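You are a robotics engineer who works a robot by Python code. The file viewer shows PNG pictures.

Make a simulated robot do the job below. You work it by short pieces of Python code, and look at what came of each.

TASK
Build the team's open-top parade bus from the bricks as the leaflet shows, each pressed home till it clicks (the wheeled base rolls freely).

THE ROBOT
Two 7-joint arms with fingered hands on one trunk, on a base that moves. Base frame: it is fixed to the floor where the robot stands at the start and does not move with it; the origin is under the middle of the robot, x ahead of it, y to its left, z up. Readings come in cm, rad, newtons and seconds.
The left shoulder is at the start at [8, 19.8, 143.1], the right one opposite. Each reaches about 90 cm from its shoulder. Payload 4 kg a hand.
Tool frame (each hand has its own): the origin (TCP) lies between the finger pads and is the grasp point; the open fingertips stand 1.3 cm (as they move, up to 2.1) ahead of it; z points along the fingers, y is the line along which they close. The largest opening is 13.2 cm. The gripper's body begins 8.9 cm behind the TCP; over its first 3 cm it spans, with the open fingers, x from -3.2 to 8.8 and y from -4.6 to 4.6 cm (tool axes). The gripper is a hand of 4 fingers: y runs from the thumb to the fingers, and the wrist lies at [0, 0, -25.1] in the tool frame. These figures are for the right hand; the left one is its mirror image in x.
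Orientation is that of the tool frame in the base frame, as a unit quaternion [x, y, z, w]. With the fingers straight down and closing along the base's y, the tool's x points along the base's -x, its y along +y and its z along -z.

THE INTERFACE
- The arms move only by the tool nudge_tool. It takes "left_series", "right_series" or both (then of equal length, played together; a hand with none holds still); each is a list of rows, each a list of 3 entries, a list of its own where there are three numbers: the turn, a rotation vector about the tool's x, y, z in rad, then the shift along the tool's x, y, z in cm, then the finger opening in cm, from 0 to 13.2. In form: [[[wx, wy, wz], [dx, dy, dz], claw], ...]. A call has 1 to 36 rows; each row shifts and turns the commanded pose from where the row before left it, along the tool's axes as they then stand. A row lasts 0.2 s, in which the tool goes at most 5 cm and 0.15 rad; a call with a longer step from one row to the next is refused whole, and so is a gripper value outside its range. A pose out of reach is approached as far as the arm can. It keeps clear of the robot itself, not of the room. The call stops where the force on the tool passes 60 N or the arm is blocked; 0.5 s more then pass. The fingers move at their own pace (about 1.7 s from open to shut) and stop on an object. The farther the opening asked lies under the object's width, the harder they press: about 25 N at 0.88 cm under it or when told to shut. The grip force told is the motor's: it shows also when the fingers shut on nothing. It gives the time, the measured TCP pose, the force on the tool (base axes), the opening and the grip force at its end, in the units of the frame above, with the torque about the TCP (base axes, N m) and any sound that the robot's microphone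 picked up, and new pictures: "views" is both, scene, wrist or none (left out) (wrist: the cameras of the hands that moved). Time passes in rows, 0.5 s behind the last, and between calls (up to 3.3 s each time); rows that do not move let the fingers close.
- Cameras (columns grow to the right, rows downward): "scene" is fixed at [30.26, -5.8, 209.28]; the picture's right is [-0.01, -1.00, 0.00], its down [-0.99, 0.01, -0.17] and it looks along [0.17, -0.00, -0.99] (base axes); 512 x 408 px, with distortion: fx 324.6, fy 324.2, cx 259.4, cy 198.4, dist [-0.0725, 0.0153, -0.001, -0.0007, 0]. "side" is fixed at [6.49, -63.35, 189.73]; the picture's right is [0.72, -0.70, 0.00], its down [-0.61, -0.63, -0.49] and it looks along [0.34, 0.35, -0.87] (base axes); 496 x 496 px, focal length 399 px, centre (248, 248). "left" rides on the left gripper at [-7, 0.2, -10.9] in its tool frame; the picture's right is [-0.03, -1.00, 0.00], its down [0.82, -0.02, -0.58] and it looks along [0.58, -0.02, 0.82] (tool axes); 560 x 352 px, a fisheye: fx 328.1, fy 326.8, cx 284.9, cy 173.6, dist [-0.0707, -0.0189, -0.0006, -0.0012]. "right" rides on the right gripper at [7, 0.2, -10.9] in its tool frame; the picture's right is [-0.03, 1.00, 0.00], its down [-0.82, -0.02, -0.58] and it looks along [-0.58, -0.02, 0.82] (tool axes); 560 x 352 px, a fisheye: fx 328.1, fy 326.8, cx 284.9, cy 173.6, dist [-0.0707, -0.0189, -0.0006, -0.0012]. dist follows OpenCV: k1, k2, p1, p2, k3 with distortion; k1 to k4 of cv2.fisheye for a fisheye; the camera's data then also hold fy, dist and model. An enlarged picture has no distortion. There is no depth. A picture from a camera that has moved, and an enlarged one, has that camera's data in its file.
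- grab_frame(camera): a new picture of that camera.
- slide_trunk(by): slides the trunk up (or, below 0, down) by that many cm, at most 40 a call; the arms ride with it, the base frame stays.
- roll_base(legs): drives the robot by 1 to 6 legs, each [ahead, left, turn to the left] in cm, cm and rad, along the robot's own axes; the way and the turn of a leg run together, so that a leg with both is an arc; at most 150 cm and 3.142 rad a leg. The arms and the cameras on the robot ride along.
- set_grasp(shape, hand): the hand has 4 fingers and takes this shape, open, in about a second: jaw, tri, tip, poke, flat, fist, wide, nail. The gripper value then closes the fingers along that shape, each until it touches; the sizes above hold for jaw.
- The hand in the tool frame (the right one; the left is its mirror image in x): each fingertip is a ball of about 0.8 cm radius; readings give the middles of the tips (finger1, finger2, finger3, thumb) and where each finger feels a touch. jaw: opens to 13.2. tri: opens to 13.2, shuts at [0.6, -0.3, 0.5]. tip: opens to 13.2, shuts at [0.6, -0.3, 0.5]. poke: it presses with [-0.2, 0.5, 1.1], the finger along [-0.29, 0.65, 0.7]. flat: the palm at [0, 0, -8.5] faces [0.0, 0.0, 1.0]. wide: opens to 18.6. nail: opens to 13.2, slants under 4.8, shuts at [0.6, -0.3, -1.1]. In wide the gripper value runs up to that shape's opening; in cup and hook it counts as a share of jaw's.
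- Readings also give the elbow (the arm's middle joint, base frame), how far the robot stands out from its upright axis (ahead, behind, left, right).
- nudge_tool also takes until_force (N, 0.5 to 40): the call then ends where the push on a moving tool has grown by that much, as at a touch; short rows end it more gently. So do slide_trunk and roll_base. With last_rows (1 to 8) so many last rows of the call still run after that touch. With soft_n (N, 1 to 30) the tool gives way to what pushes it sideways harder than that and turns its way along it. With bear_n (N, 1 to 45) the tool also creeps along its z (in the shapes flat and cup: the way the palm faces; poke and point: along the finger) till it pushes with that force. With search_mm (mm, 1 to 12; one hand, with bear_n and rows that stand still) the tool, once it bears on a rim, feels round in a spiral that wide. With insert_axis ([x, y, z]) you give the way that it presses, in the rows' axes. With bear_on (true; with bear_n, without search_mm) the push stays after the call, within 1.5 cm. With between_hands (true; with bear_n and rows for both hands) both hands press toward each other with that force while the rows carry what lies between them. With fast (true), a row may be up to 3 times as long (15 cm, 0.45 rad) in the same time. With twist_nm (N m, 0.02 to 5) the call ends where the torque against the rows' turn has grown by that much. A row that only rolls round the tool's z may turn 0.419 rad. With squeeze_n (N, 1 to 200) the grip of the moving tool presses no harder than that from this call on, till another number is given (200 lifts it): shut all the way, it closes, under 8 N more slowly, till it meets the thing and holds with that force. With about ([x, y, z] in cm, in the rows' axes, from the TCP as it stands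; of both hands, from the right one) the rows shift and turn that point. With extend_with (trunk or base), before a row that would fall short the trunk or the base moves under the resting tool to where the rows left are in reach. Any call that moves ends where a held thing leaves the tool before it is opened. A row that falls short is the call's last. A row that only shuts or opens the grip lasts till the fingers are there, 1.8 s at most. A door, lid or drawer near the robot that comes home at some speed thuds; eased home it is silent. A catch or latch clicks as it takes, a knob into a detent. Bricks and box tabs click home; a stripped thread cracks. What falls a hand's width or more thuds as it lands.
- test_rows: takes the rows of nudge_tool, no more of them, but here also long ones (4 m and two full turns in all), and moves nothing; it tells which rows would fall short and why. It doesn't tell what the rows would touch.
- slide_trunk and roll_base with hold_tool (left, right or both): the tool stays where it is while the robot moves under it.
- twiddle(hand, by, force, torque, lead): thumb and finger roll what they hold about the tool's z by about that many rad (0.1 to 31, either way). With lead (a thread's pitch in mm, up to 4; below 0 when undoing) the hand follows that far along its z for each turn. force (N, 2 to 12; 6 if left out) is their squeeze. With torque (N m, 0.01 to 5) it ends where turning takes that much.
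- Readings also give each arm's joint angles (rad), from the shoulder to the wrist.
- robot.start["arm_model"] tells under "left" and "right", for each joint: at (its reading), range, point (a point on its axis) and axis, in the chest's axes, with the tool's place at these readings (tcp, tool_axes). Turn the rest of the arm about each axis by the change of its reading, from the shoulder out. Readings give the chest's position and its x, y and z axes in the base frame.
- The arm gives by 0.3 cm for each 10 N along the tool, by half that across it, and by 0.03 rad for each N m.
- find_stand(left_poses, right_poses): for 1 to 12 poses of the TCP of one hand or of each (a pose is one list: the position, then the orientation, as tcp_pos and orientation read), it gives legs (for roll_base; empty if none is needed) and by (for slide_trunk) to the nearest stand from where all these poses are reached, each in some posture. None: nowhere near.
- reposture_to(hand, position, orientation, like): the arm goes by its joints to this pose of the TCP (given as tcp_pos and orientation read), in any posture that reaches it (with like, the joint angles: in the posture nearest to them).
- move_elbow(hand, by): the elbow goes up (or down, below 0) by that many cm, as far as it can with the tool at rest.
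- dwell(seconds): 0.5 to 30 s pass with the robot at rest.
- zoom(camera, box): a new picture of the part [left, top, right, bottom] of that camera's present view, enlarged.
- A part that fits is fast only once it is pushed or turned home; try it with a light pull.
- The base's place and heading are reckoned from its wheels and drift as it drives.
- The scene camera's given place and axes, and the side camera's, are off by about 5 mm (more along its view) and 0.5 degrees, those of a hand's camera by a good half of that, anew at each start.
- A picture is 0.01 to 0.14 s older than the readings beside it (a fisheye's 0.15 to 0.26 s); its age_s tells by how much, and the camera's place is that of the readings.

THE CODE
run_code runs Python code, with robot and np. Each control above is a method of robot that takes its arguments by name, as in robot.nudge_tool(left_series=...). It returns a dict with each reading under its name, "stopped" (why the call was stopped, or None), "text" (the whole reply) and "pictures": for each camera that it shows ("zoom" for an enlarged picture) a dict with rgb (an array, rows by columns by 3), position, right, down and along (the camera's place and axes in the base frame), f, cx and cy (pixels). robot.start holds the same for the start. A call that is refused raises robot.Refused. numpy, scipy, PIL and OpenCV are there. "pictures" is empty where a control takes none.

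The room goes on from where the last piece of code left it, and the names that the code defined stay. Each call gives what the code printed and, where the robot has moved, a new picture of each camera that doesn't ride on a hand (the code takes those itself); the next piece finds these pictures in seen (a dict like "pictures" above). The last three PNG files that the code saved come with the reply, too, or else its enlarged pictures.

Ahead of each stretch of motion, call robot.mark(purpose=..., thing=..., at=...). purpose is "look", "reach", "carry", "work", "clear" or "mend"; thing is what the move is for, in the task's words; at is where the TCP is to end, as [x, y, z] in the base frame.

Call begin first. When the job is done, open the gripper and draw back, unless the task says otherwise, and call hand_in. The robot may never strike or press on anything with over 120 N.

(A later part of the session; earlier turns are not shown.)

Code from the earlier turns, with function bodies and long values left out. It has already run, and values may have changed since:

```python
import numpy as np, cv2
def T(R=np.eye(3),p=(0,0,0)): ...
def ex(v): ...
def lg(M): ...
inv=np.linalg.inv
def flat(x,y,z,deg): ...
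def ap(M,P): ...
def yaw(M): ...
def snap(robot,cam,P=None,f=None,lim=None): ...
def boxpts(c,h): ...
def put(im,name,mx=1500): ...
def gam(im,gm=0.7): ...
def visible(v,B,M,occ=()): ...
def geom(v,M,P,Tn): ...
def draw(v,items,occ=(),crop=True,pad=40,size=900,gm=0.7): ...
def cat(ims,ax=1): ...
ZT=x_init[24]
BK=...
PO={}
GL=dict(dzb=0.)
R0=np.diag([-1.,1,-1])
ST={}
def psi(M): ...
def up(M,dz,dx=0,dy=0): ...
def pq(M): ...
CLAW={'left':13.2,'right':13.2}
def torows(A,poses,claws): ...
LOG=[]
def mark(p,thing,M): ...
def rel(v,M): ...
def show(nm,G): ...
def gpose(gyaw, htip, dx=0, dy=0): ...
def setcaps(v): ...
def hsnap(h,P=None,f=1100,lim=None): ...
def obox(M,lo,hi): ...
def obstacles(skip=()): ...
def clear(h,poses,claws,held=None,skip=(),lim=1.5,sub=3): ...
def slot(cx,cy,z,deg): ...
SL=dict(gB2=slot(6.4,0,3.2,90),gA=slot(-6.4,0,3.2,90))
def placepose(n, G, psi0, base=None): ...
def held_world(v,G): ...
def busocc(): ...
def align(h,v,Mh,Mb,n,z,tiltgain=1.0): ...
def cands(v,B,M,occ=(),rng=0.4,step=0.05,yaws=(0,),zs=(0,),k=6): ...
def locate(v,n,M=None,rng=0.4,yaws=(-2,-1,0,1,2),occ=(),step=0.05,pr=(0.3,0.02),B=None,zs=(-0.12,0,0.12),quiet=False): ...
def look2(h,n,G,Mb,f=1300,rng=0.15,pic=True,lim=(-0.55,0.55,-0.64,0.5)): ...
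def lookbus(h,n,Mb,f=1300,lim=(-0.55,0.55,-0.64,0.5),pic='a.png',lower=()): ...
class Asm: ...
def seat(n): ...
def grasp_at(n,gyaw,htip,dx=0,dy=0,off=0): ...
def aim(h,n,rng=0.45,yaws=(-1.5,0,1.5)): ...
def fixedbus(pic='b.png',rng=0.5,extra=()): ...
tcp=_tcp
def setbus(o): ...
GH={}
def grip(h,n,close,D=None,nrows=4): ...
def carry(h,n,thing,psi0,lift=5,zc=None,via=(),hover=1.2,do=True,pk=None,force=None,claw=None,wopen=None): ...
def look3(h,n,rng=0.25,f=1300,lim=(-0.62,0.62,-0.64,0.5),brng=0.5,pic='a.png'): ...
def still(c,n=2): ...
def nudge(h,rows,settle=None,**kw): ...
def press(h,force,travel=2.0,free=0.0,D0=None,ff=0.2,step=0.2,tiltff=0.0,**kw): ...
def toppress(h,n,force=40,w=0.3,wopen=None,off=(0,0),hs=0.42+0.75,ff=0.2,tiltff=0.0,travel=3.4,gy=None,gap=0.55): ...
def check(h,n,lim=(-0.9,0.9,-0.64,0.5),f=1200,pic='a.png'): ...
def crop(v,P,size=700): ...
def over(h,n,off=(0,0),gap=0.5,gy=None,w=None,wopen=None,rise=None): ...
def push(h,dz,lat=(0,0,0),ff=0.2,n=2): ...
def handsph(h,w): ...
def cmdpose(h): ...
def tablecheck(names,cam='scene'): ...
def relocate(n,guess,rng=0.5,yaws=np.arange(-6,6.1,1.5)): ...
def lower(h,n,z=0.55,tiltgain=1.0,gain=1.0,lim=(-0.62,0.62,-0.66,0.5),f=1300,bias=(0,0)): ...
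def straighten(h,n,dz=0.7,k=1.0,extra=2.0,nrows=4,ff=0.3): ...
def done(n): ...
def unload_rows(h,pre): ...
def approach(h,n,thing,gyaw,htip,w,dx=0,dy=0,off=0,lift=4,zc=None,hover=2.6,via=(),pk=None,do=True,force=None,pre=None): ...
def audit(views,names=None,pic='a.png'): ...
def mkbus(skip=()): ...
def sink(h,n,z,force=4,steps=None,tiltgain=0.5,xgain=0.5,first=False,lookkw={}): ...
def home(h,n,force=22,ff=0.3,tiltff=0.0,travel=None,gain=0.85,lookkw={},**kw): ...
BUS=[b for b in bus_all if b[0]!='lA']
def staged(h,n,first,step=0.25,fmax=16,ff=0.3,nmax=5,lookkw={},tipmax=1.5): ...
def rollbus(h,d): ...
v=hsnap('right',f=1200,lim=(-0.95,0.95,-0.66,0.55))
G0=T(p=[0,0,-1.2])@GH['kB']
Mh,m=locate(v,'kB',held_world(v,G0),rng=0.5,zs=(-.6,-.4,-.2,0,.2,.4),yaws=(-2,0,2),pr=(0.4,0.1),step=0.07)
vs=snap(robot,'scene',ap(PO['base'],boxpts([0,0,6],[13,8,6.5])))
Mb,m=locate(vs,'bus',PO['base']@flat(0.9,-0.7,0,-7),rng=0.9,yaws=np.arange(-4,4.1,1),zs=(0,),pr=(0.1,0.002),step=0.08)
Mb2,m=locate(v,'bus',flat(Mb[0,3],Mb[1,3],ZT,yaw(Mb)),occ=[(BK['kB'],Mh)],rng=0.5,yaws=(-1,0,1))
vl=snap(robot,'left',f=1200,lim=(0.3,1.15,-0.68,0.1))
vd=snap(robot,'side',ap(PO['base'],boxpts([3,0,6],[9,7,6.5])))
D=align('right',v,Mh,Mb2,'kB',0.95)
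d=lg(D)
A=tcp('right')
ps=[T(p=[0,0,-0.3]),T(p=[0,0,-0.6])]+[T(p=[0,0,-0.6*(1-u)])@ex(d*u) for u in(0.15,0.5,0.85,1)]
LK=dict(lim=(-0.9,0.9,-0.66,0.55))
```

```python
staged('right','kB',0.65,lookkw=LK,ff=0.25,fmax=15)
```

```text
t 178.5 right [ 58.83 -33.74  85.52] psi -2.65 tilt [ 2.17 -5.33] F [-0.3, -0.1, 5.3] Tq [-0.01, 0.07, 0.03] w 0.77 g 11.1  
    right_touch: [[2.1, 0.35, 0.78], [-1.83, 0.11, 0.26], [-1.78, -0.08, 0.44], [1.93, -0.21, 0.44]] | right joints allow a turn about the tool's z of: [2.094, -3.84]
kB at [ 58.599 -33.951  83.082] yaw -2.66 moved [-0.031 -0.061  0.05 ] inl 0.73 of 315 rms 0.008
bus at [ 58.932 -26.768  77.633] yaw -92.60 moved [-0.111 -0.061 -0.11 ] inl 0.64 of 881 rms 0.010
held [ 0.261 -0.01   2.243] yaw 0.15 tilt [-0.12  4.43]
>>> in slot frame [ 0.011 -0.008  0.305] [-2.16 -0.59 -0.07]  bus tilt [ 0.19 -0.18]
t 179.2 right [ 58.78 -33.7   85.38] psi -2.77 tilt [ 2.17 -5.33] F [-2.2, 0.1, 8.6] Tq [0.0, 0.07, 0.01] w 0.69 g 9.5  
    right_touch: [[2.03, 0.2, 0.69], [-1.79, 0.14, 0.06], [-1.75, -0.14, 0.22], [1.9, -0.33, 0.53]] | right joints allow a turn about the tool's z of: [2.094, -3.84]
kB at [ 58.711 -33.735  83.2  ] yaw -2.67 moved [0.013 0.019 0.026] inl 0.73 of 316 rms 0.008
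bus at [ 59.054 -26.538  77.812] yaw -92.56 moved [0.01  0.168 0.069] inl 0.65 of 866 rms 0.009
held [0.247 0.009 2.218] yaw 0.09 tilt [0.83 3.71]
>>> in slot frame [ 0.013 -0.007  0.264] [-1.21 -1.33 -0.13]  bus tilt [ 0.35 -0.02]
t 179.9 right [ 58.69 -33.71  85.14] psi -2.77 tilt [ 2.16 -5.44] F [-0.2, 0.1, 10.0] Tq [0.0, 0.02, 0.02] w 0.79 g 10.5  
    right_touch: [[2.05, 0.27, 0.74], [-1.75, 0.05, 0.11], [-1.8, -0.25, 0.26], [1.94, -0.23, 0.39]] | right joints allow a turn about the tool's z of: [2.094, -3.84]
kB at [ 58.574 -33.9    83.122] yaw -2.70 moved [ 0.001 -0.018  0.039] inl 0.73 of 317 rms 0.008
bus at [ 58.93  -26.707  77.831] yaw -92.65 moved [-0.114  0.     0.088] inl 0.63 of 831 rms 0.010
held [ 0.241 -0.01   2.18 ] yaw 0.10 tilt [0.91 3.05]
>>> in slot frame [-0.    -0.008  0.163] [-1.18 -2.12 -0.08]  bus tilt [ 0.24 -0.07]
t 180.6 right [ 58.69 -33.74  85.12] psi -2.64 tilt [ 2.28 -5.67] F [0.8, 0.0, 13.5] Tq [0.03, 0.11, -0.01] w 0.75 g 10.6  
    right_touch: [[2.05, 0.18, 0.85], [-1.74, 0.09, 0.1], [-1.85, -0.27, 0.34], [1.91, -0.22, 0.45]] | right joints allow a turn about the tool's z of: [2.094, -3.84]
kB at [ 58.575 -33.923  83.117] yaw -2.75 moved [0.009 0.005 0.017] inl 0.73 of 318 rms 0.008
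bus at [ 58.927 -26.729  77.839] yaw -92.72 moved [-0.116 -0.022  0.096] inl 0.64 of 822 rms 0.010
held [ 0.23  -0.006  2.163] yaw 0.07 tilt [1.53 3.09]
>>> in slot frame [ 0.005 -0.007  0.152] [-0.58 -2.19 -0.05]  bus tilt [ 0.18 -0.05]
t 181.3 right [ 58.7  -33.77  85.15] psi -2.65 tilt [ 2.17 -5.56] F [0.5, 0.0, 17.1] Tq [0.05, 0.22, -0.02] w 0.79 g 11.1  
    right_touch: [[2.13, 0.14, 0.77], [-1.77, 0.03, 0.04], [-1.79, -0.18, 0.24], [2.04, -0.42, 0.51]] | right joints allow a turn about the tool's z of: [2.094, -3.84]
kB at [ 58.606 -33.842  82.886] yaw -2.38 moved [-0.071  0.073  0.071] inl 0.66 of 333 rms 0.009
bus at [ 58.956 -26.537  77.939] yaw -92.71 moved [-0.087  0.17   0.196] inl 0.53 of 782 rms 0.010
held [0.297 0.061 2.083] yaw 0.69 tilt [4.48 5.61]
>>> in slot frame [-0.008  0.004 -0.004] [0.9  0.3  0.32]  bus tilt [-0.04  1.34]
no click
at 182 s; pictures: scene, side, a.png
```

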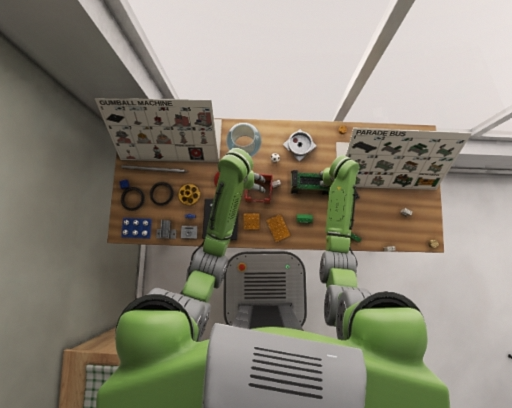

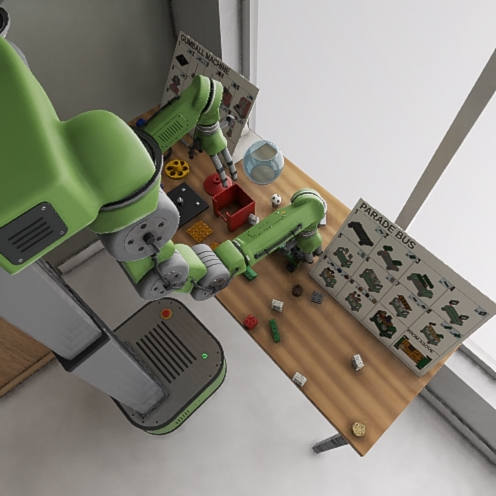

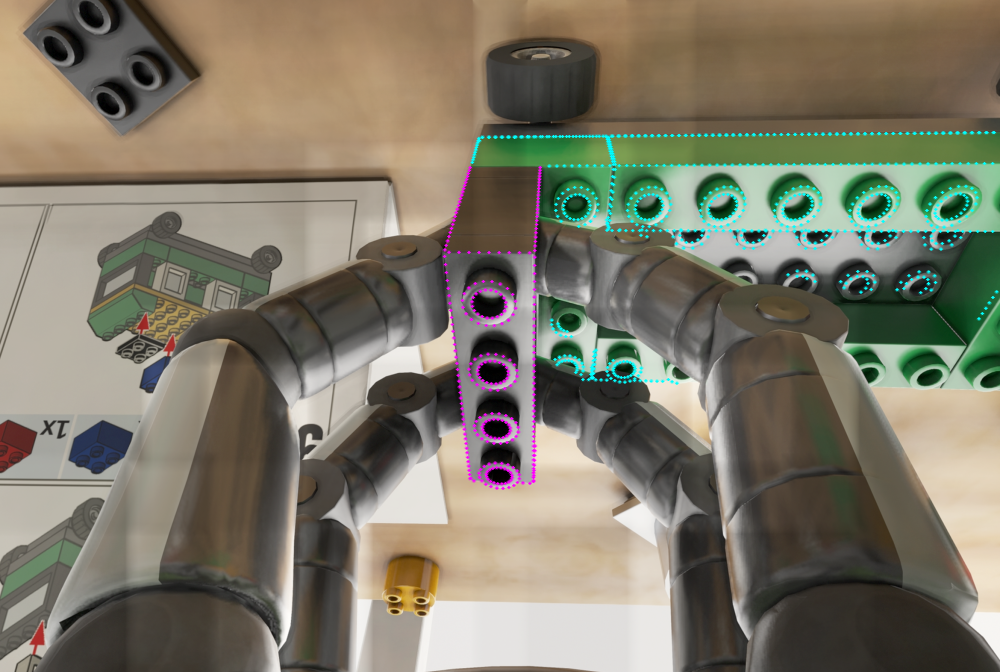

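```python
r,ck,F=push('right',-0.55,ff=0.25,n=3)
look3('right','kB',rng=0.2,**LK);
```

```text
t 182.9 right [ 58.76 -33.68  85.05] psi -2.65 tilt [ 2.17 -5.33] F [0.6, 0.3, 4.6] Tq [-0.07, 0.08, 0.03] w 0.81 g 11.9  
    right_touch: [[2.05, 0.18, 0.49], [-1.86, 0.04, 0.19], [-1.79, -0.21, 0.27], [1.9, -0.52, 0.56]] | right joints allow a turn about the tool's z of: [2.094, -3.84]
kB at [ 58.711 -33.867  82.897] yaw -2.42 moved [ 0.021 -0.046 -0.045] inl 0.72 of 325 rms 0.008
bus at [ 59.052 -26.656  77.8  ] yaw -92.45 moved [0.009 0.051 0.056] inl 0.63 of 807 rms 0.009
held [0.278 0.018 2.132] yaw 0.46 tilt [2.45 5.32]
>>> in slot frame [ 0.005 -0.003 -0.001] [0.09 0.41 0.04]  bus tilt [0.42 0.17]
at 183 s; pictures: scene, side, a.png
```

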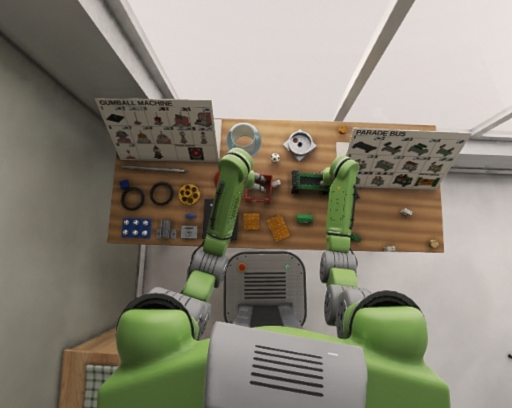

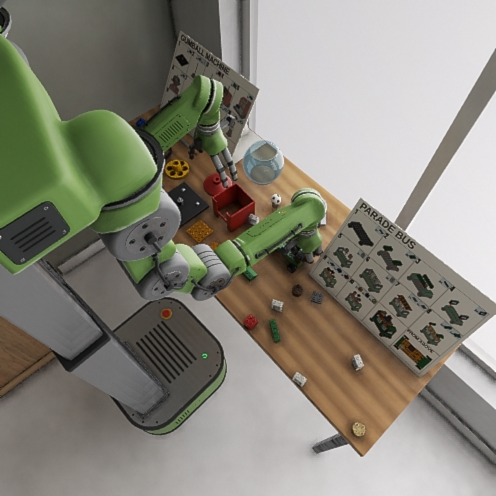

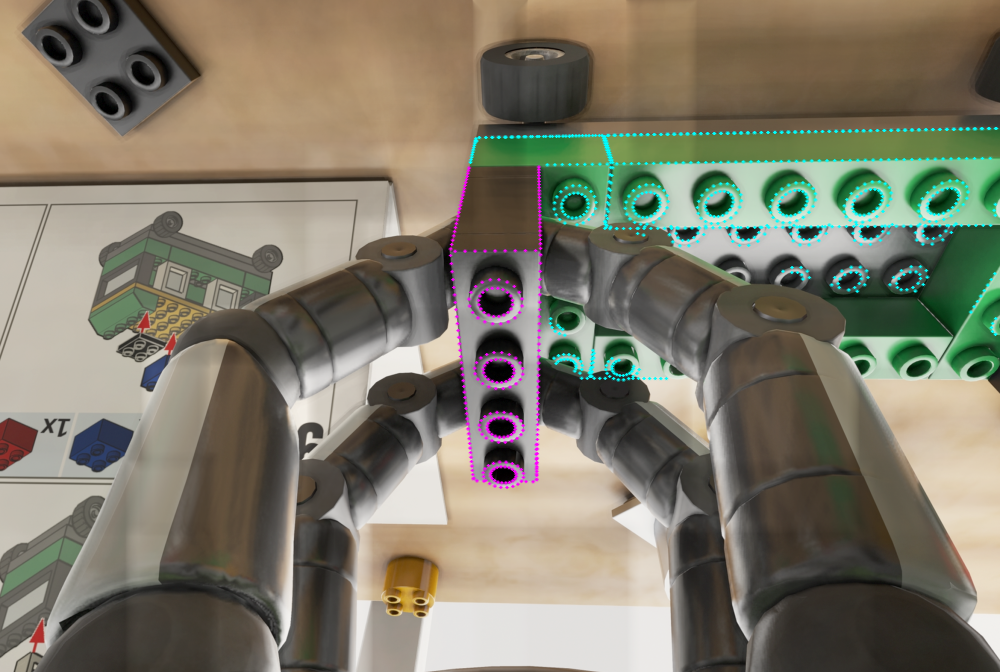

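```python
print([l for t in LOG[-4:] for l in t.split('\n') if 'heard' in l])
class RW:
    def __init__(s,r): s._r=r
    def __getattr__(s,k):
        a=getattr(s._r,k)
        if k in('zoom','grab_frame','test_rows'):
            def f(**kw):
                r=a(**kw)
                if 'heard' in r['text']: print('   [between calls]',[l for l in r['text'].split('\n') if 'heard' in l])
                return r
            return f
        return a
_snap=snap; RBW=RW(robot)
def snap(robot_,*a,**k): return _snap(RBW,*a,**k)
mark('work','black window',tcp('right'))
c=CLAW['right']; A=tcp('right'); d=A[:3,:3].T@np.array([-0.04,0,-0.16])
r=nudge('right',[[[0,0,0],[float(k) for k in d],c]]*3+still(c,4),settle=0)
look3('right','kB',rng=0.2,**LK);
```

```text
[]
t 184.7 right [ 58.76 -33.71  85.01] psi -2.88 tilt [ 2.27 -5.45] F [0.9, 0.8, 13.8] Tq [-0.01, 0.21, -0.05] w 0.81 g 12.4  
    left_mean force: [0.11, -0.08, 0.52] | right_mean force: [0.94, -0.29, 13.47] | right_touch: [[2.02, 0.1, 0.7], [-1.82, 0.01, 0.22], [-1.83, -0.17, 0.25], [1.93, -0.51, 0.5]] | right joints allow a turn about the tool's z of: [2.094, -3.84]
kB at [ 58.598 -33.847  82.908] yaw -2.25 moved [-0.015  0.017  0.032] inl 0.67 of 333 rms 0.009
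bus at [ 58.918 -26.526  77.962] yaw -92.28 moved [-0.126  0.181  0.219] inl 0.63 of 782 rms 0.009
held [0.291 0.033 2.098] yaw 0.64 tilt [3.68 5.46]
>>> in slot frame [-0.006 -0.004  0.005] [0.04 0.47 0.02]  bus tilt [0.25 1.41]
at 185 s; pictures: scene, side, a.png
```

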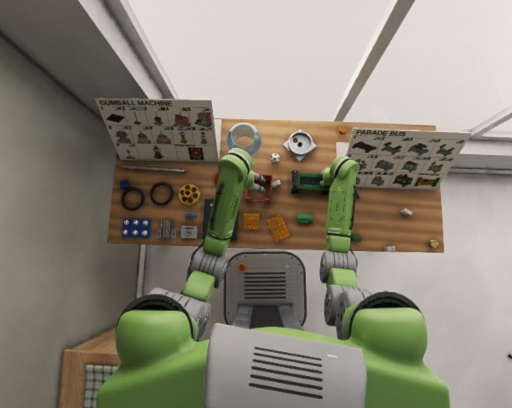

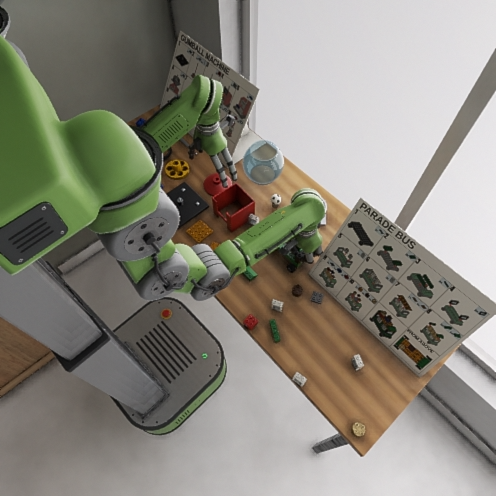

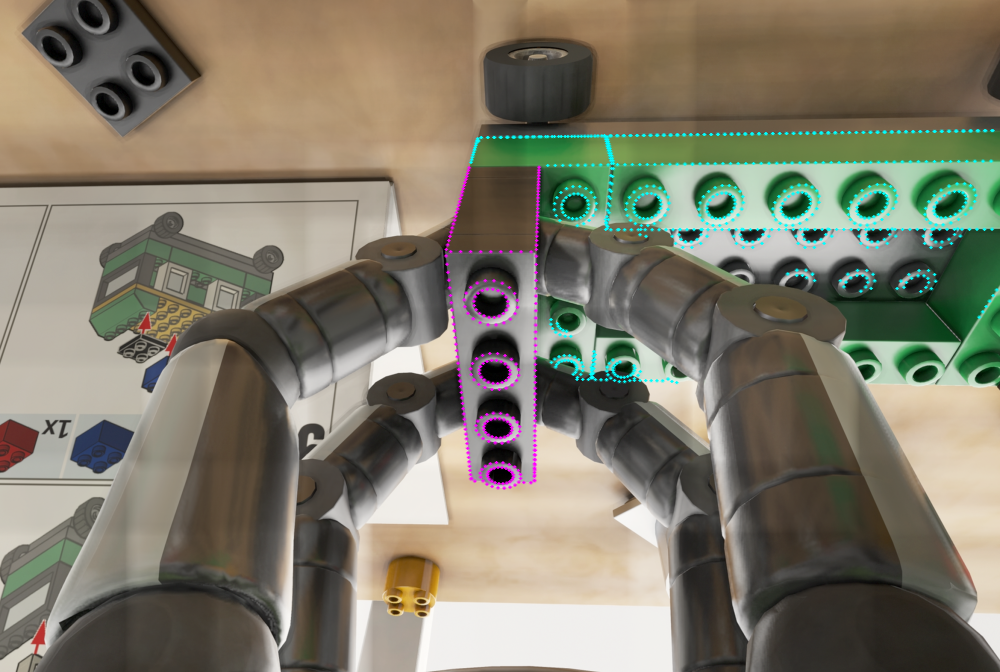

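```python
Mb=GL['look'][2]; PO['base']=flat(59.03,-26.66,ZT,-92.45); seat('kB')
SL.update(w2=slot(-3.2,2.4,5.12,0),w3=slot(3.2,2.4,5.12,0),w4=slot(3.2,-2.4,5.12,0),w1=slot(-3.2,-2.4,5.12,0))
import copy
def simcov(n,G,w):
    v=copy.copy(GL['look'][0]); v.tips=np.array([[1.8,w[0],.5],[-1.8,w[1],.5],[-1.8,-w[1],.5],[1.8,-w[0],.5]]); setcaps(v); M=held_world(v,G); B=BK[n]
    ok=visible(v,B,M); P,Tn=B.P[ok],B.Tn[ok]; uv,nn,sc,C=geom(v,M,P,Tn); J=np.zeros((len(P),6))
    for j in range(6): e=np.zeros(6);e[j]=1e-4;J[:,j]=((v.pc(ap(C@ex(e),P))-uv)*nn).sum(1)/1e-4
    H=J.T@J/(0.01*sc)**2*min(1,40/len(P)); sd=np.sqrt(np.diag(inv(H))); return ok.sum(),sd[:3],np.degrees(sd[3:])
print('near',simcov('w2',T(R0,[1.8,0,4.25]),(1.3,1.05))); print('far',simcov('w2',T(R0,[-1.8,0,4.25]),(1.05,1.3)))
BUSs=list(BUS)
for n,off in(('w2',-1.8),('w3',1.8),('w4',1.8),('w1',-1.8)):
    Gr=gpose(0,3.8)@T(p=[off,0,0]); Mg=PO[n]@Gr; tg=PO['base']@SL[n]@Gr
    print(n,round(psi(Mg)),'pick',clear('right',[up(Mg,2.6),Mg],[2.8,2.8],skip=(n,),lim=1)); print('    seat',clear('right',[up(tg,2),tg],[0.5,0.5],skip=(n,),lim=1),clear('right',[tg],[2.5],skip=(n,),lim=1)); BUS.append((n,SL[n]))
BUS=BUSs
```

```text
near (np.int64(183), array([0.01 , 0.007, 0.019]), array([0.107, 0.121, 0.125]))
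far (np.int64(146), array([0.027, 0.013, 0.024]), array([0.193, 0.203, 0.12 ]))
w2 -62 pick {}
    seat {} {}
w3 -117 pick {}
    seat {'bus:w2': (0.45, 1, 22), 'bus:w2^': (0.84, 1, 22)} {'bus:w2': (0.96, 0, 22)}
w4 -82 pick {}
    seat {'bus:w3^': (0.94, 1, 14), 'bus:w3': (0.96, 1, 14)} {'bus:w3^': (0.19, 0, 14), 'bus:w3': (0.35, 0, 13), 'bus:w2': (0.85, 0, 35), 'bus:w2^': (0.96, 0, 36)}
w1 -73 pick {'housing': (0.16, 0, 34), 'other': (0.55, 0, 0), 'bus:kA': (0.57, 1, 4), 'bus:gA': (0.62, 1, 3), 'bus:gA^': (0.99, 1, 3), 'bus:kA^': (0.99, 1, 4)}
    seat {'bus:w4': (0.45, 1, 11), 'bus:w4^': (0.84, 1, 11), 'bus:w2^': (0.94, 1, 36), 'bus:w2': (0.96, 1, 36)} {'bus:w2^': (0.19, 0, 36), 'bus:w2': (0.35, 0, 35), 'bus:w3': (0.85, 0, 13), 'bus:w3^': (0.96, 0, 14), 'bus:w4': (0.96, 0, 11)}
at 185 s; pictures: none, as the robot has not moved
```

```python
mark('clear','black window',up(tcp('right'),0.5))
A=tcp('right'); w2t=lambda d:[float(k) for k in A[:3,:3].T@np.array(d)]; Z=[0,0,0]
rows=[[Z,w2t([0.06,0,0.3]),0.4],[Z,w2t([0.05,0,0.3]),0.4],[Z,Z,1.1],[Z,w2t([0,0,0.25]),1.1],[Z,w2t([0,0,0.25]),1.1],[Z,Z,3.0]]
r=nudge('right',rows,settle=1); print(r['right_fingertips'])
BUSs=list(BUS); BUS=BUS[:-1]; mkbus(); check('right','kB',**LK); BUS=BUSs; mkbus(); show('kB in tool',rel(GL['look'][0],GL['look'][1]))
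```

```text
t 186.7 right [ 58.53 -33.93  85.33] psi -2.66 tilt [ 2.06 -5.21] F [0.1, -0.1, -0.2] Tq [0.02, 0.03, -0.03] w 3.0 g 0.1  
    left_mean force: [-0.12, 0.03, -0.06] | right_mean force: [-0.06, 0.36, 0.17] | right joints allow a turn about the tool's z of: [2.094, -3.84]
[[1.87, 2.37, 0.45], [-1.73, 2.23, 0.55], [-1.87, -2.29, 0.55], [1.86, -2.24, 0.55]]
bus at [ 58.856 -26.756  77.883] yaw -93.49 moved [-0.174 -0.096  0.14 ] inl 0.66 of 878 rms 0.009
kB at [ 58.47  -33.958  82.964] yaw -3.46 moved [ 0.08  -0.025 -0.05 ] inl 0.73 of 318 rms 0.008
>>> in slot frame [ 0.082 -0.02  -0.051] [-0.23 -0.11  0.03]
kB in tool [ 0.307 -0.003  2.52 ] yaw -0.66 tilt [1.7  4.77]
at 187 s; pictures: scene, side, a.png
```

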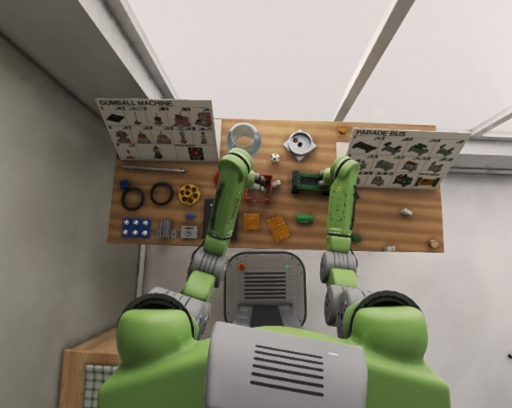

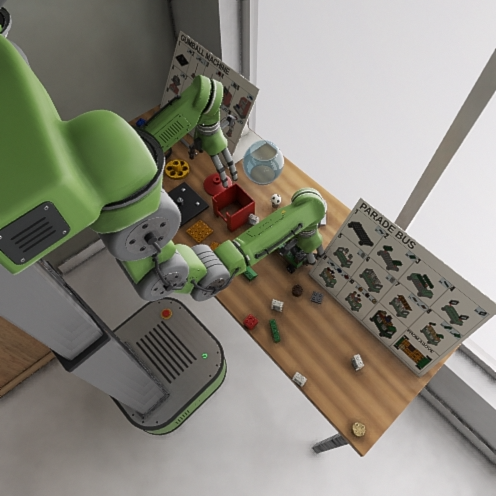

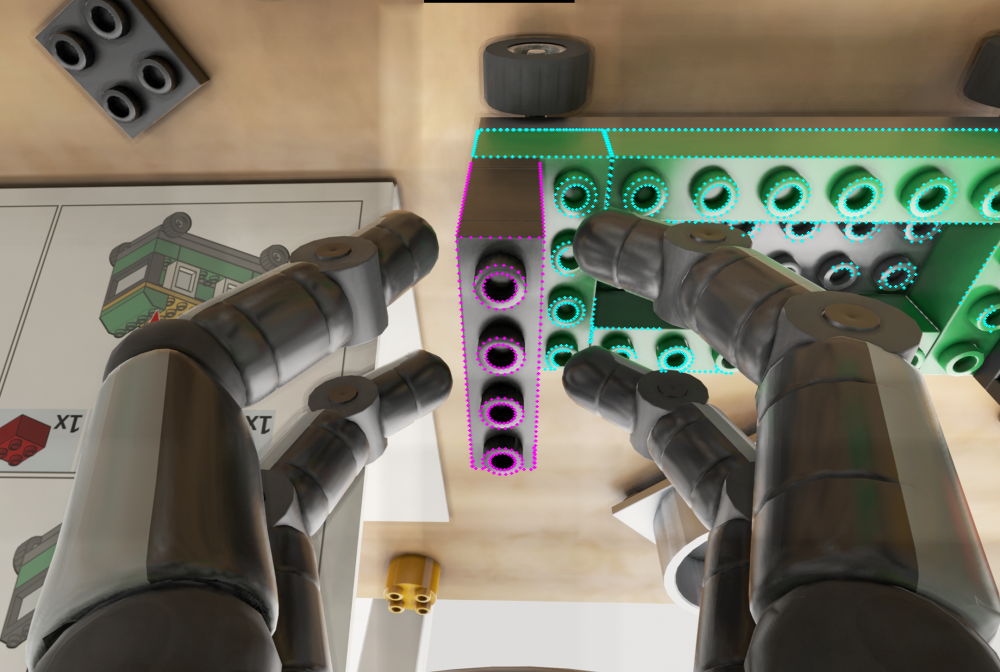

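```python
Mb=GL['look'][2]; PO['base']=flat(Mb[0,3],Mb[1,3],ZT,yaw(Mb))
approach('right','w2','white window',0,3.8,2.8,off=-1.8,lift=6.0,zc=89.5,hover=2.4)
o=fixedbus(); setbus(o)
```

```text
rows 14 psi -62 way {'bus:kB': (0.69, 1, 33), 'bus:gB2^': (0.78, 0, 33), 'bus:lB^': (0.86, 0, 33), 'bus:kB^': (0.99, 2, 33), 'leaflet': (1.4, 0, 1)}
at grasp {}
t 190.0 right [ 43.53 -40.04  84.29] psi -62.01 tilt [-0.22  0.53] F [-0.5, 0.0, 0.1] Tq [0.01, 0.0, -0.01] w 2.89 g 0.0  
    left_mean force: [-0.39, 0.14, -0.23] | right_mean force: [0.03, 0.26, 0.1] | right joints allow a turn about the tool's z of: [1.396, -4.538]
w2 at [ 42.39  -38.435  77.721] yaw -62.21 moved [-0.15   0.075 -0.023] inl 0.76 of 203 rms 0.007
brick [ 1.891 -0.026  6.595] yaw -0.17 tilt [-0.16 -0.52]
to go [ 0.13  -0.019  2.279  0.003 -0.009  0.003]
bus at [ 58.98  -26.763  77.802] yaw -93.62 moved [ 0.124 -0.007  0.058] inl 0.73 of 2637 rms 0.022
bus at [ 58.979 -26.772  77.749] yaw -93.65 moved [ 0.123 -0.016  0.005] inl 0.47 of 2470 rms 0.019
bus [ 58.988 -26.771 -93.685  -0.003]
at 190 s; pictures: scene, side, a.png, b.png
```

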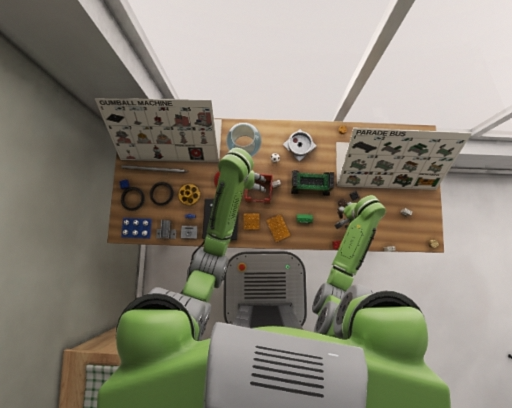

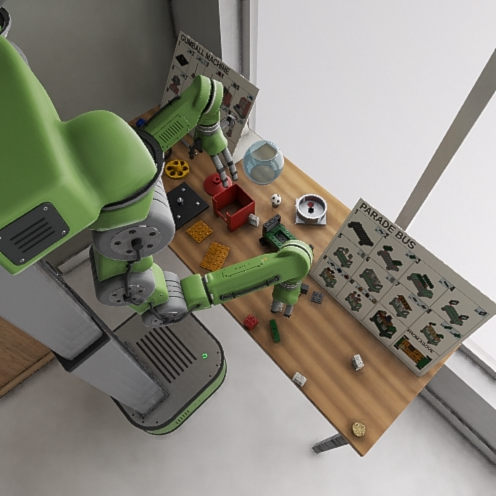

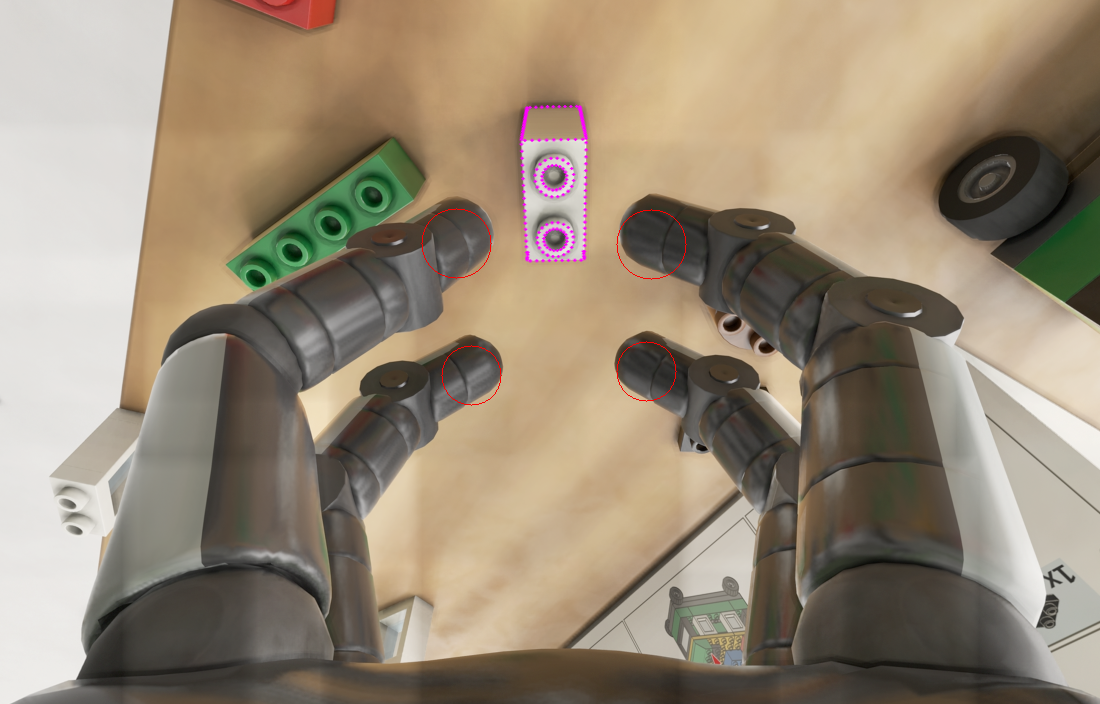

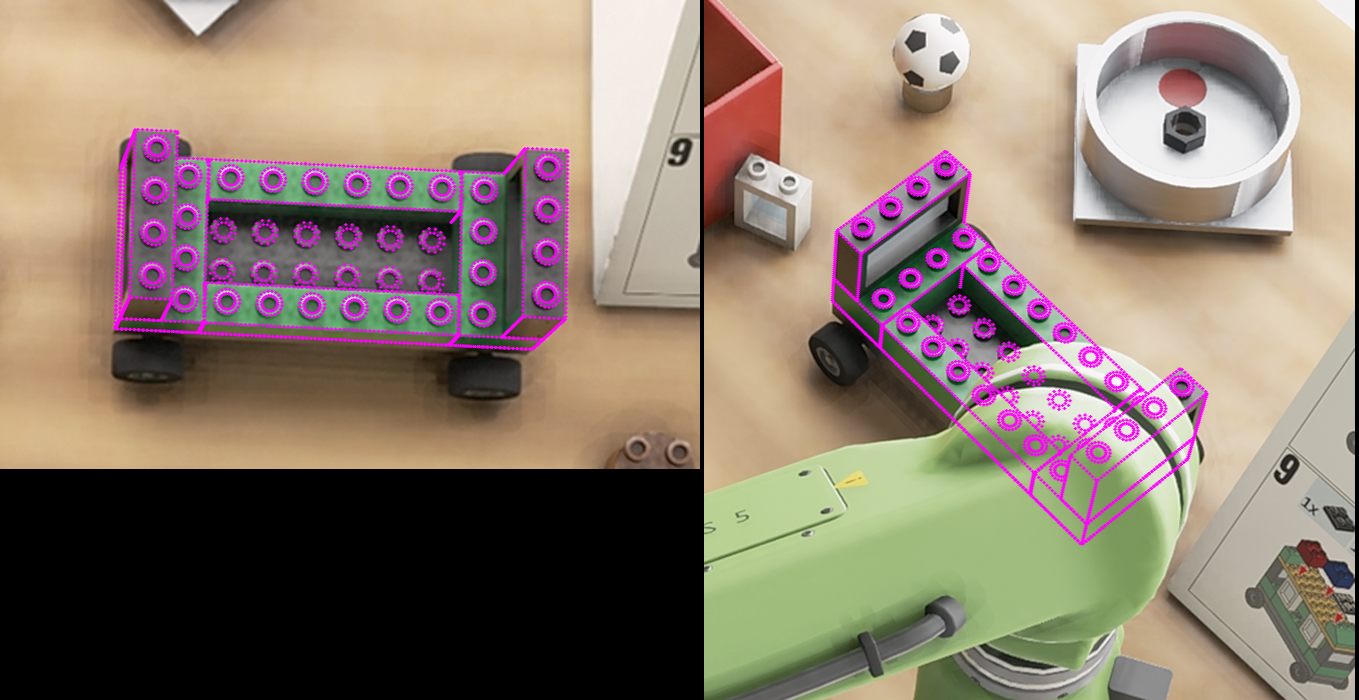

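```python
v=grip('right','w2',0.5); assert 4.08<GH['w2'][2,3]<4.5
GL['w']=0.5
carry('right','w2','white window',-93,lift=8,zc=90.3,via=[[50,-27,90.5]],hover=1.2,do=False)
```

```text
t 192.8 right [ 43.25 -39.85  82.16] psi -62.52 tilt [ 0.29 -0.18] F [-0.2, 0.1, -0.8] Tq [0.04, 0.0, 0.02] w 0.92 g 12.4  
    left_mean force: [-0.21, 0.0, 0.0] | right_mean force: [0.06, 0.09, 0.13] | right_touch: [[1.71, 0.9, 0.51], -, -, [1.9, -0.67, 0.59]] | right joints allow a turn about the tool's z of: [1.396, -4.538]
[[1.74, 1.48, 0.54], [-1.83, 0.52, 0.23], [-1.8, -0.63, 0.26], [1.91, -1.2, 0.52]]
w2 at [ 42.544 -38.372  77.958] yaw -62.90 moved [ 0.091  0.029 -0.033] inl 0.76 of 183 rms 0.007
held [1.784 0.095 4.333] yaw -0.37 tilt [-0.31  0.64]
rows 13 psi -93 way {'bus:lA^': (0.84, 11, 62), 'bus:gA^': (0.85, 11, 56)}
at seat {}
at 193 s; pictures: scene, side, a.png
```

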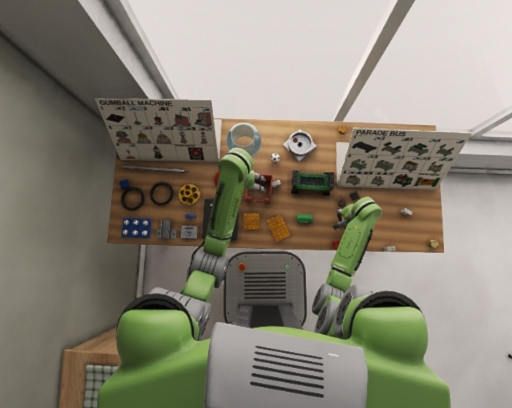

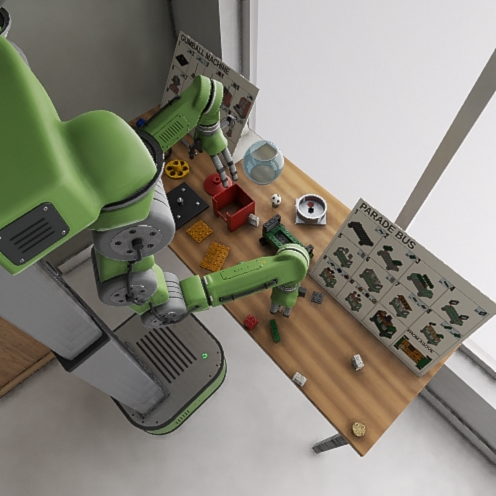

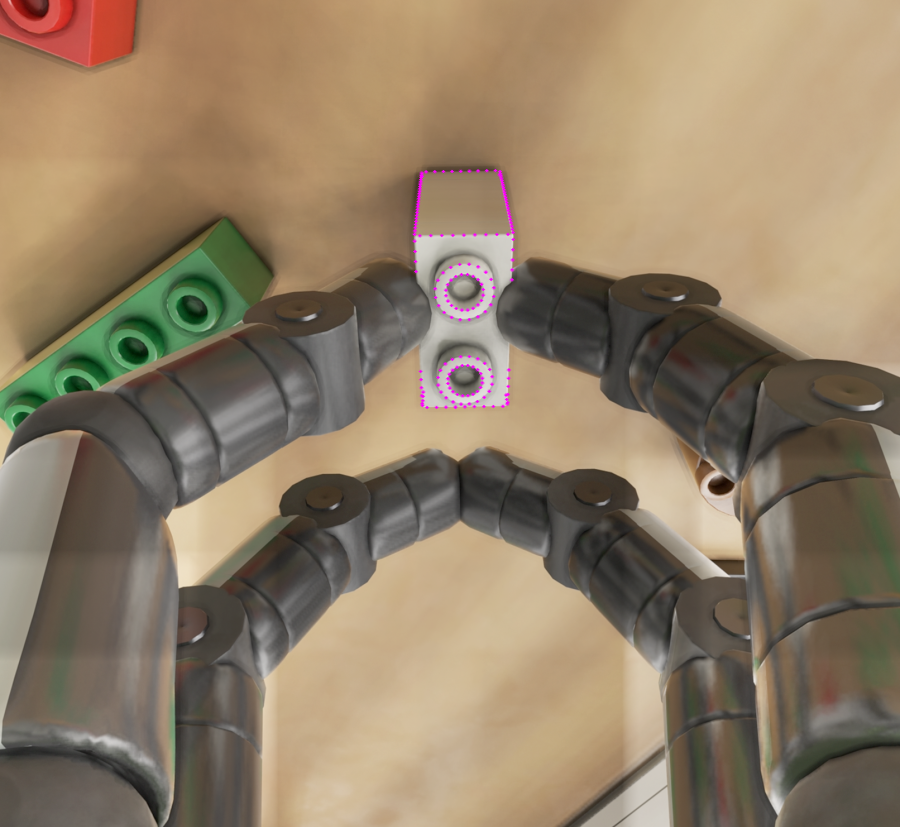

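```python
carry('right','w2','white window',-93,lift=8,zc=90.3,via=[[50,-27,90.5]],hover=1.2);
```

```text
rows 13 psi -93 way {'bus:lA^': (0.84, 11, 62), 'bus:gA^': (0.85, 11, 56)}
at seat {}
t 196.0 right [ 61.46 -25.37  88.41] psi -93.33 tilt [-0.58 -0.39] F [-0.6, -0.8, 0.5] Tq [-0.05, -0.05, -0.02] w 0.91 g 11.6  
    left_mean force: [-0.21, 0.32, 0.12] | right_mean force: [0.14, 0.39, -0.12] | right_touch: [[1.79, 0.85, 0.52], -, -, [1.91, -0.71, 0.48]] | right joints allow a turn about the tool's z of: [0.524, -5.585]
[[1.74, 1.48, 0.54], [-1.83, 0.52, 0.23], [-1.8, -0.63, 0.26], [1.91, -1.2, 0.52]]
w2 at [ 61.529 -23.635  84.13 ] yaw -93.90 moved [-0.015 -0.001 -0.039] inl 0.72 of 182 rms 0.007
bus at [ 58.943 -26.607  77.891] yaw -93.56 moved [-0.045  0.163  0.148] inl 0.68 of 1114 rms 0.009
held [1.782 0.079 4.372] yaw -0.66 tilt [-0.46  0.69]
>>> in slot frame [ 0.064 -0.02   1.12 ] [ 0.25  0.25 -0.34]  bus tilt [-0.15  0.09]
at 196 s; pictures: scene, side, a.png
```

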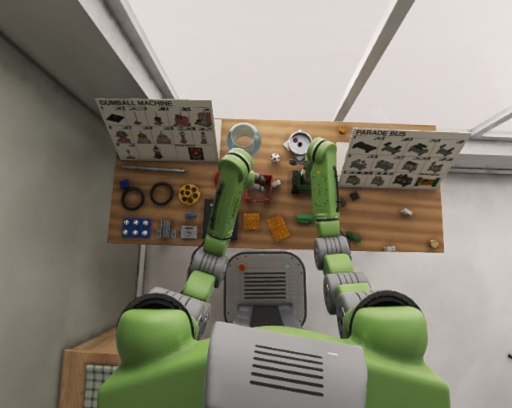

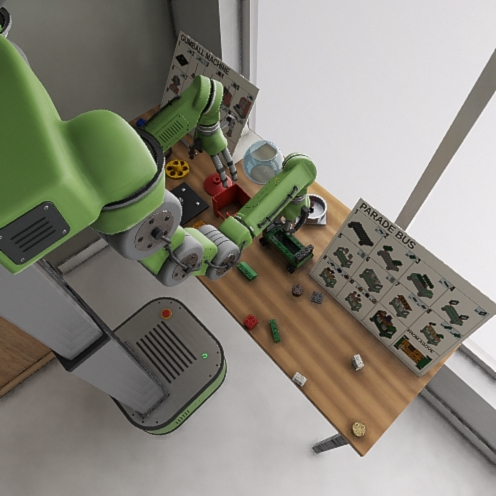

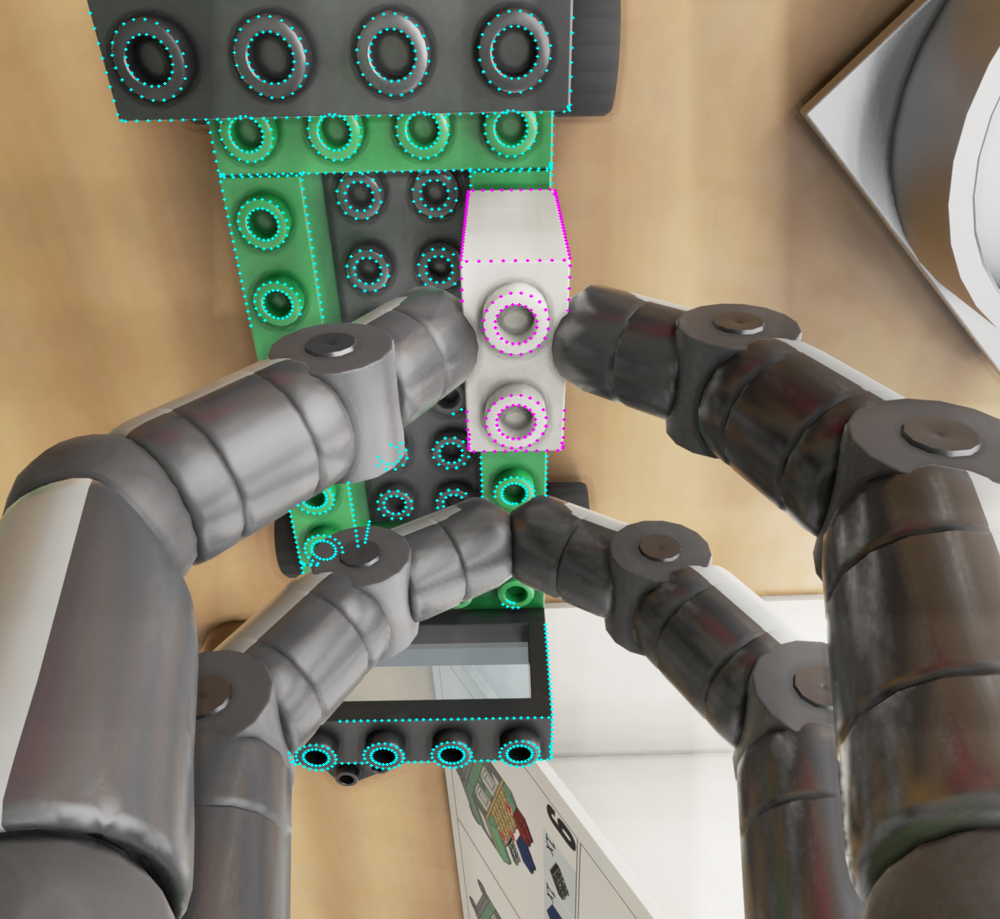

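```python
def push(h,dz,lat=(0,0,0),ff=0.2,n=2):
    A=tcp(h); sh=np.array(ST['chest position'])+[7.8,19.8 if h=='left' else -19.8,0]; rad=A[:3,3]-sh; rad[2]=0; rad/=np.linalg.norm(rad)
    d=A[:3,:3].T@(np.array([0,0,-dz])-rad*ff*dz+np.array(lat))/n
    r=nudge(h,[[[0,0,0],[float(k) for k in d],CLAW[h]]]*n,settle=2); return r,'click' in r['text'],r[h+'_mean force'][2]
def staged(h,n,first,step=0.25,fmax=16,ff=0.3,nmax=5,lookkw={},tipmax=1.2,leanmax=3,gain=0.7):
    mark('work',GL['thing'],up(tcp(h),-GL['E'][2])); z=GL['E'][2]; free=max(0,z-0.33); z0=GH[n][2,3]
    if z>0.45 and np.hypot(*GL['E'][:2])>0.045:
        lat=-(GL['look'][2]@SL[n])[:3,:2]@GL['E'][:2]*gain; d=tcp(h)[:3,:3].T@lat; pre=[[[0,0,0],[float(k) for k in d],CLAW[h]]]
    else: pre=[]
    for i in range(nmax):
        dz=first if i==0 else step; A=tcp(h); sh=np.array(ST['chest position'])+[7.8,19.8 if h=='left' else -19.8,0]; rad=A[:3,3]-sh; rad[2]=0; rad/=np.linalg.norm(rad)
        k=max(1,int(round(dz/0.2))); ps=[T(p=np.array([0,0,-s])-rad*ff*max(0,s-(free if i==0 else 0)))@A for s in np.arange(1,k+1)/k*dz]
        r=nudge(h,(pre if i==0 else [])+torows(A,ps,[CLAW[h]]*k),settle=2); ck='click' in r['text']; F=r[h+'_mean force'][2]
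        look3(h,n,rng=0.2,**lookkw); tip=np.degrees(lg(inv(PO['base'])@GL['look'][2])[3:5])
        if ck or F>fmax or r['stopped'] or np.abs(tip).max()>tipmax or np.abs(np.degrees(GL['E'][3:5])).max()>leanmax or z0-GH[n][2,3]>0.25 or np.hypot(*GL['E'][:2])>0.13: break
    GL['click']=ck; print('CLICK' if ck else 'no click')
lower('right','w2',z=0.55,gain=0.8,tiltgain=0.5)
E=GL['E']
if np.hypot(*E[:2])<0.11: staged('right','w2',E[2]+0.25,step=0.2,fmax=9,nmax=3)
```

```text
move [ 0.065  0.028  0.566  0.002 -0.002 -0.005]
t 197.1 right [ 61.53 -25.3   87.84] psi -92.76 tilt [-0.43 -0.88] F [0.3, -0.6, 0.2] Tq [-0.03, 0.01, -0.03] w 0.91 g 11.4  
    left_mean force: [-0.51, -0.01, -0.03] | right_mean force: [-0.26, -0.2, -0.1] | right_touch: [[1.81, 0.9, 0.5], -, -, [1.91, -0.69, 0.47]] | right joints allow a turn about the tool's z of: [0.349, -5.585]
w2 at [ 61.537 -23.722  83.499] yaw -93.42 moved [ 0.002 -0.002 -0.002] inl 0.72 of 182 rms 0.007
bus at [ 58.813 -26.668  77.797] yaw -93.63 moved [-0.175  0.103  0.054] inl 0.67 of 1109 rms 0.010
held [1.78  0.081 4.374] yaw -0.65 tilt [-0.45  0.7 ]
>>> in slot frame [0.088 0.117 0.588] [ 0.24 -0.19  0.2 ]  bus tilt [-0.15 -0.  ]
at 197 s; pictures: scene, side, a.png
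```

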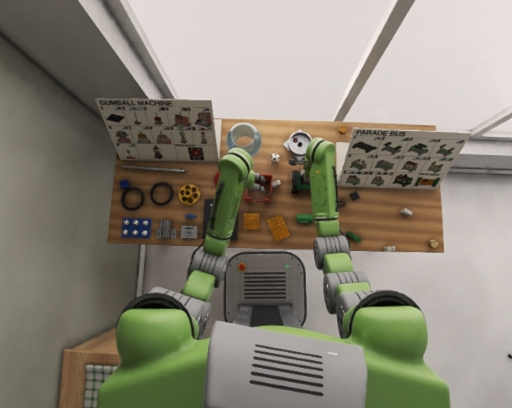

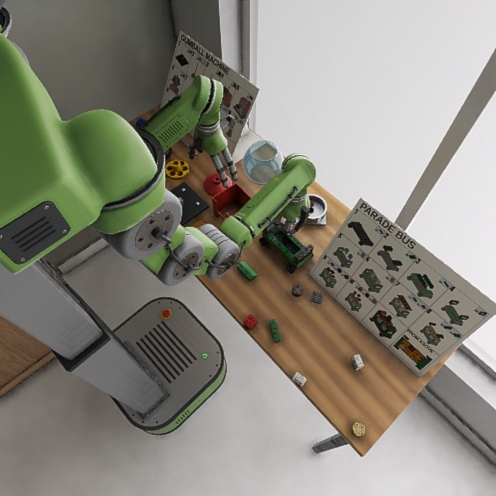

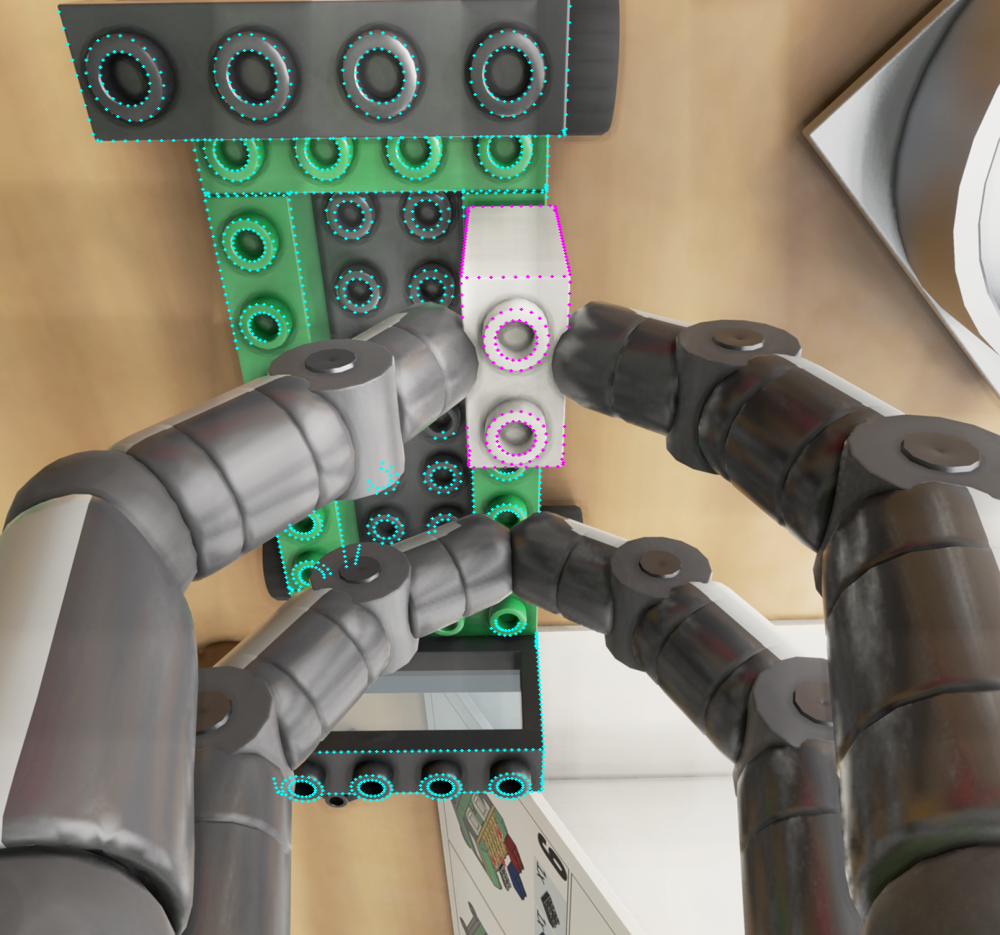

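```python
import inspect
look3('right','w2'); print(tcp('right')[:3,3], CLAW)
```

```text
w2 at [ 61.536 -23.72   83.499] yaw -93.46 moved [-0.001  0.001  0.   ] inl 0.73 of 182 rms 0.006
bus at [ 58.811 -26.667  77.797] yaw -93.63 moved [-0.177  0.104  0.054] inl 0.67 of 1107 rms 0.010
held [1.781 0.08  4.373] yaw -0.68 tilt [-0.44  0.7 ]
>>> in slot frame [0.087 0.116 0.589] [ 0.26 -0.2   0.17]  bus tilt [-0.17  0.  ]
[ 61.53 -25.3   87.84] {'left': 13.2, 'right': 0.5}
at 197 s; pictures: a.png
```

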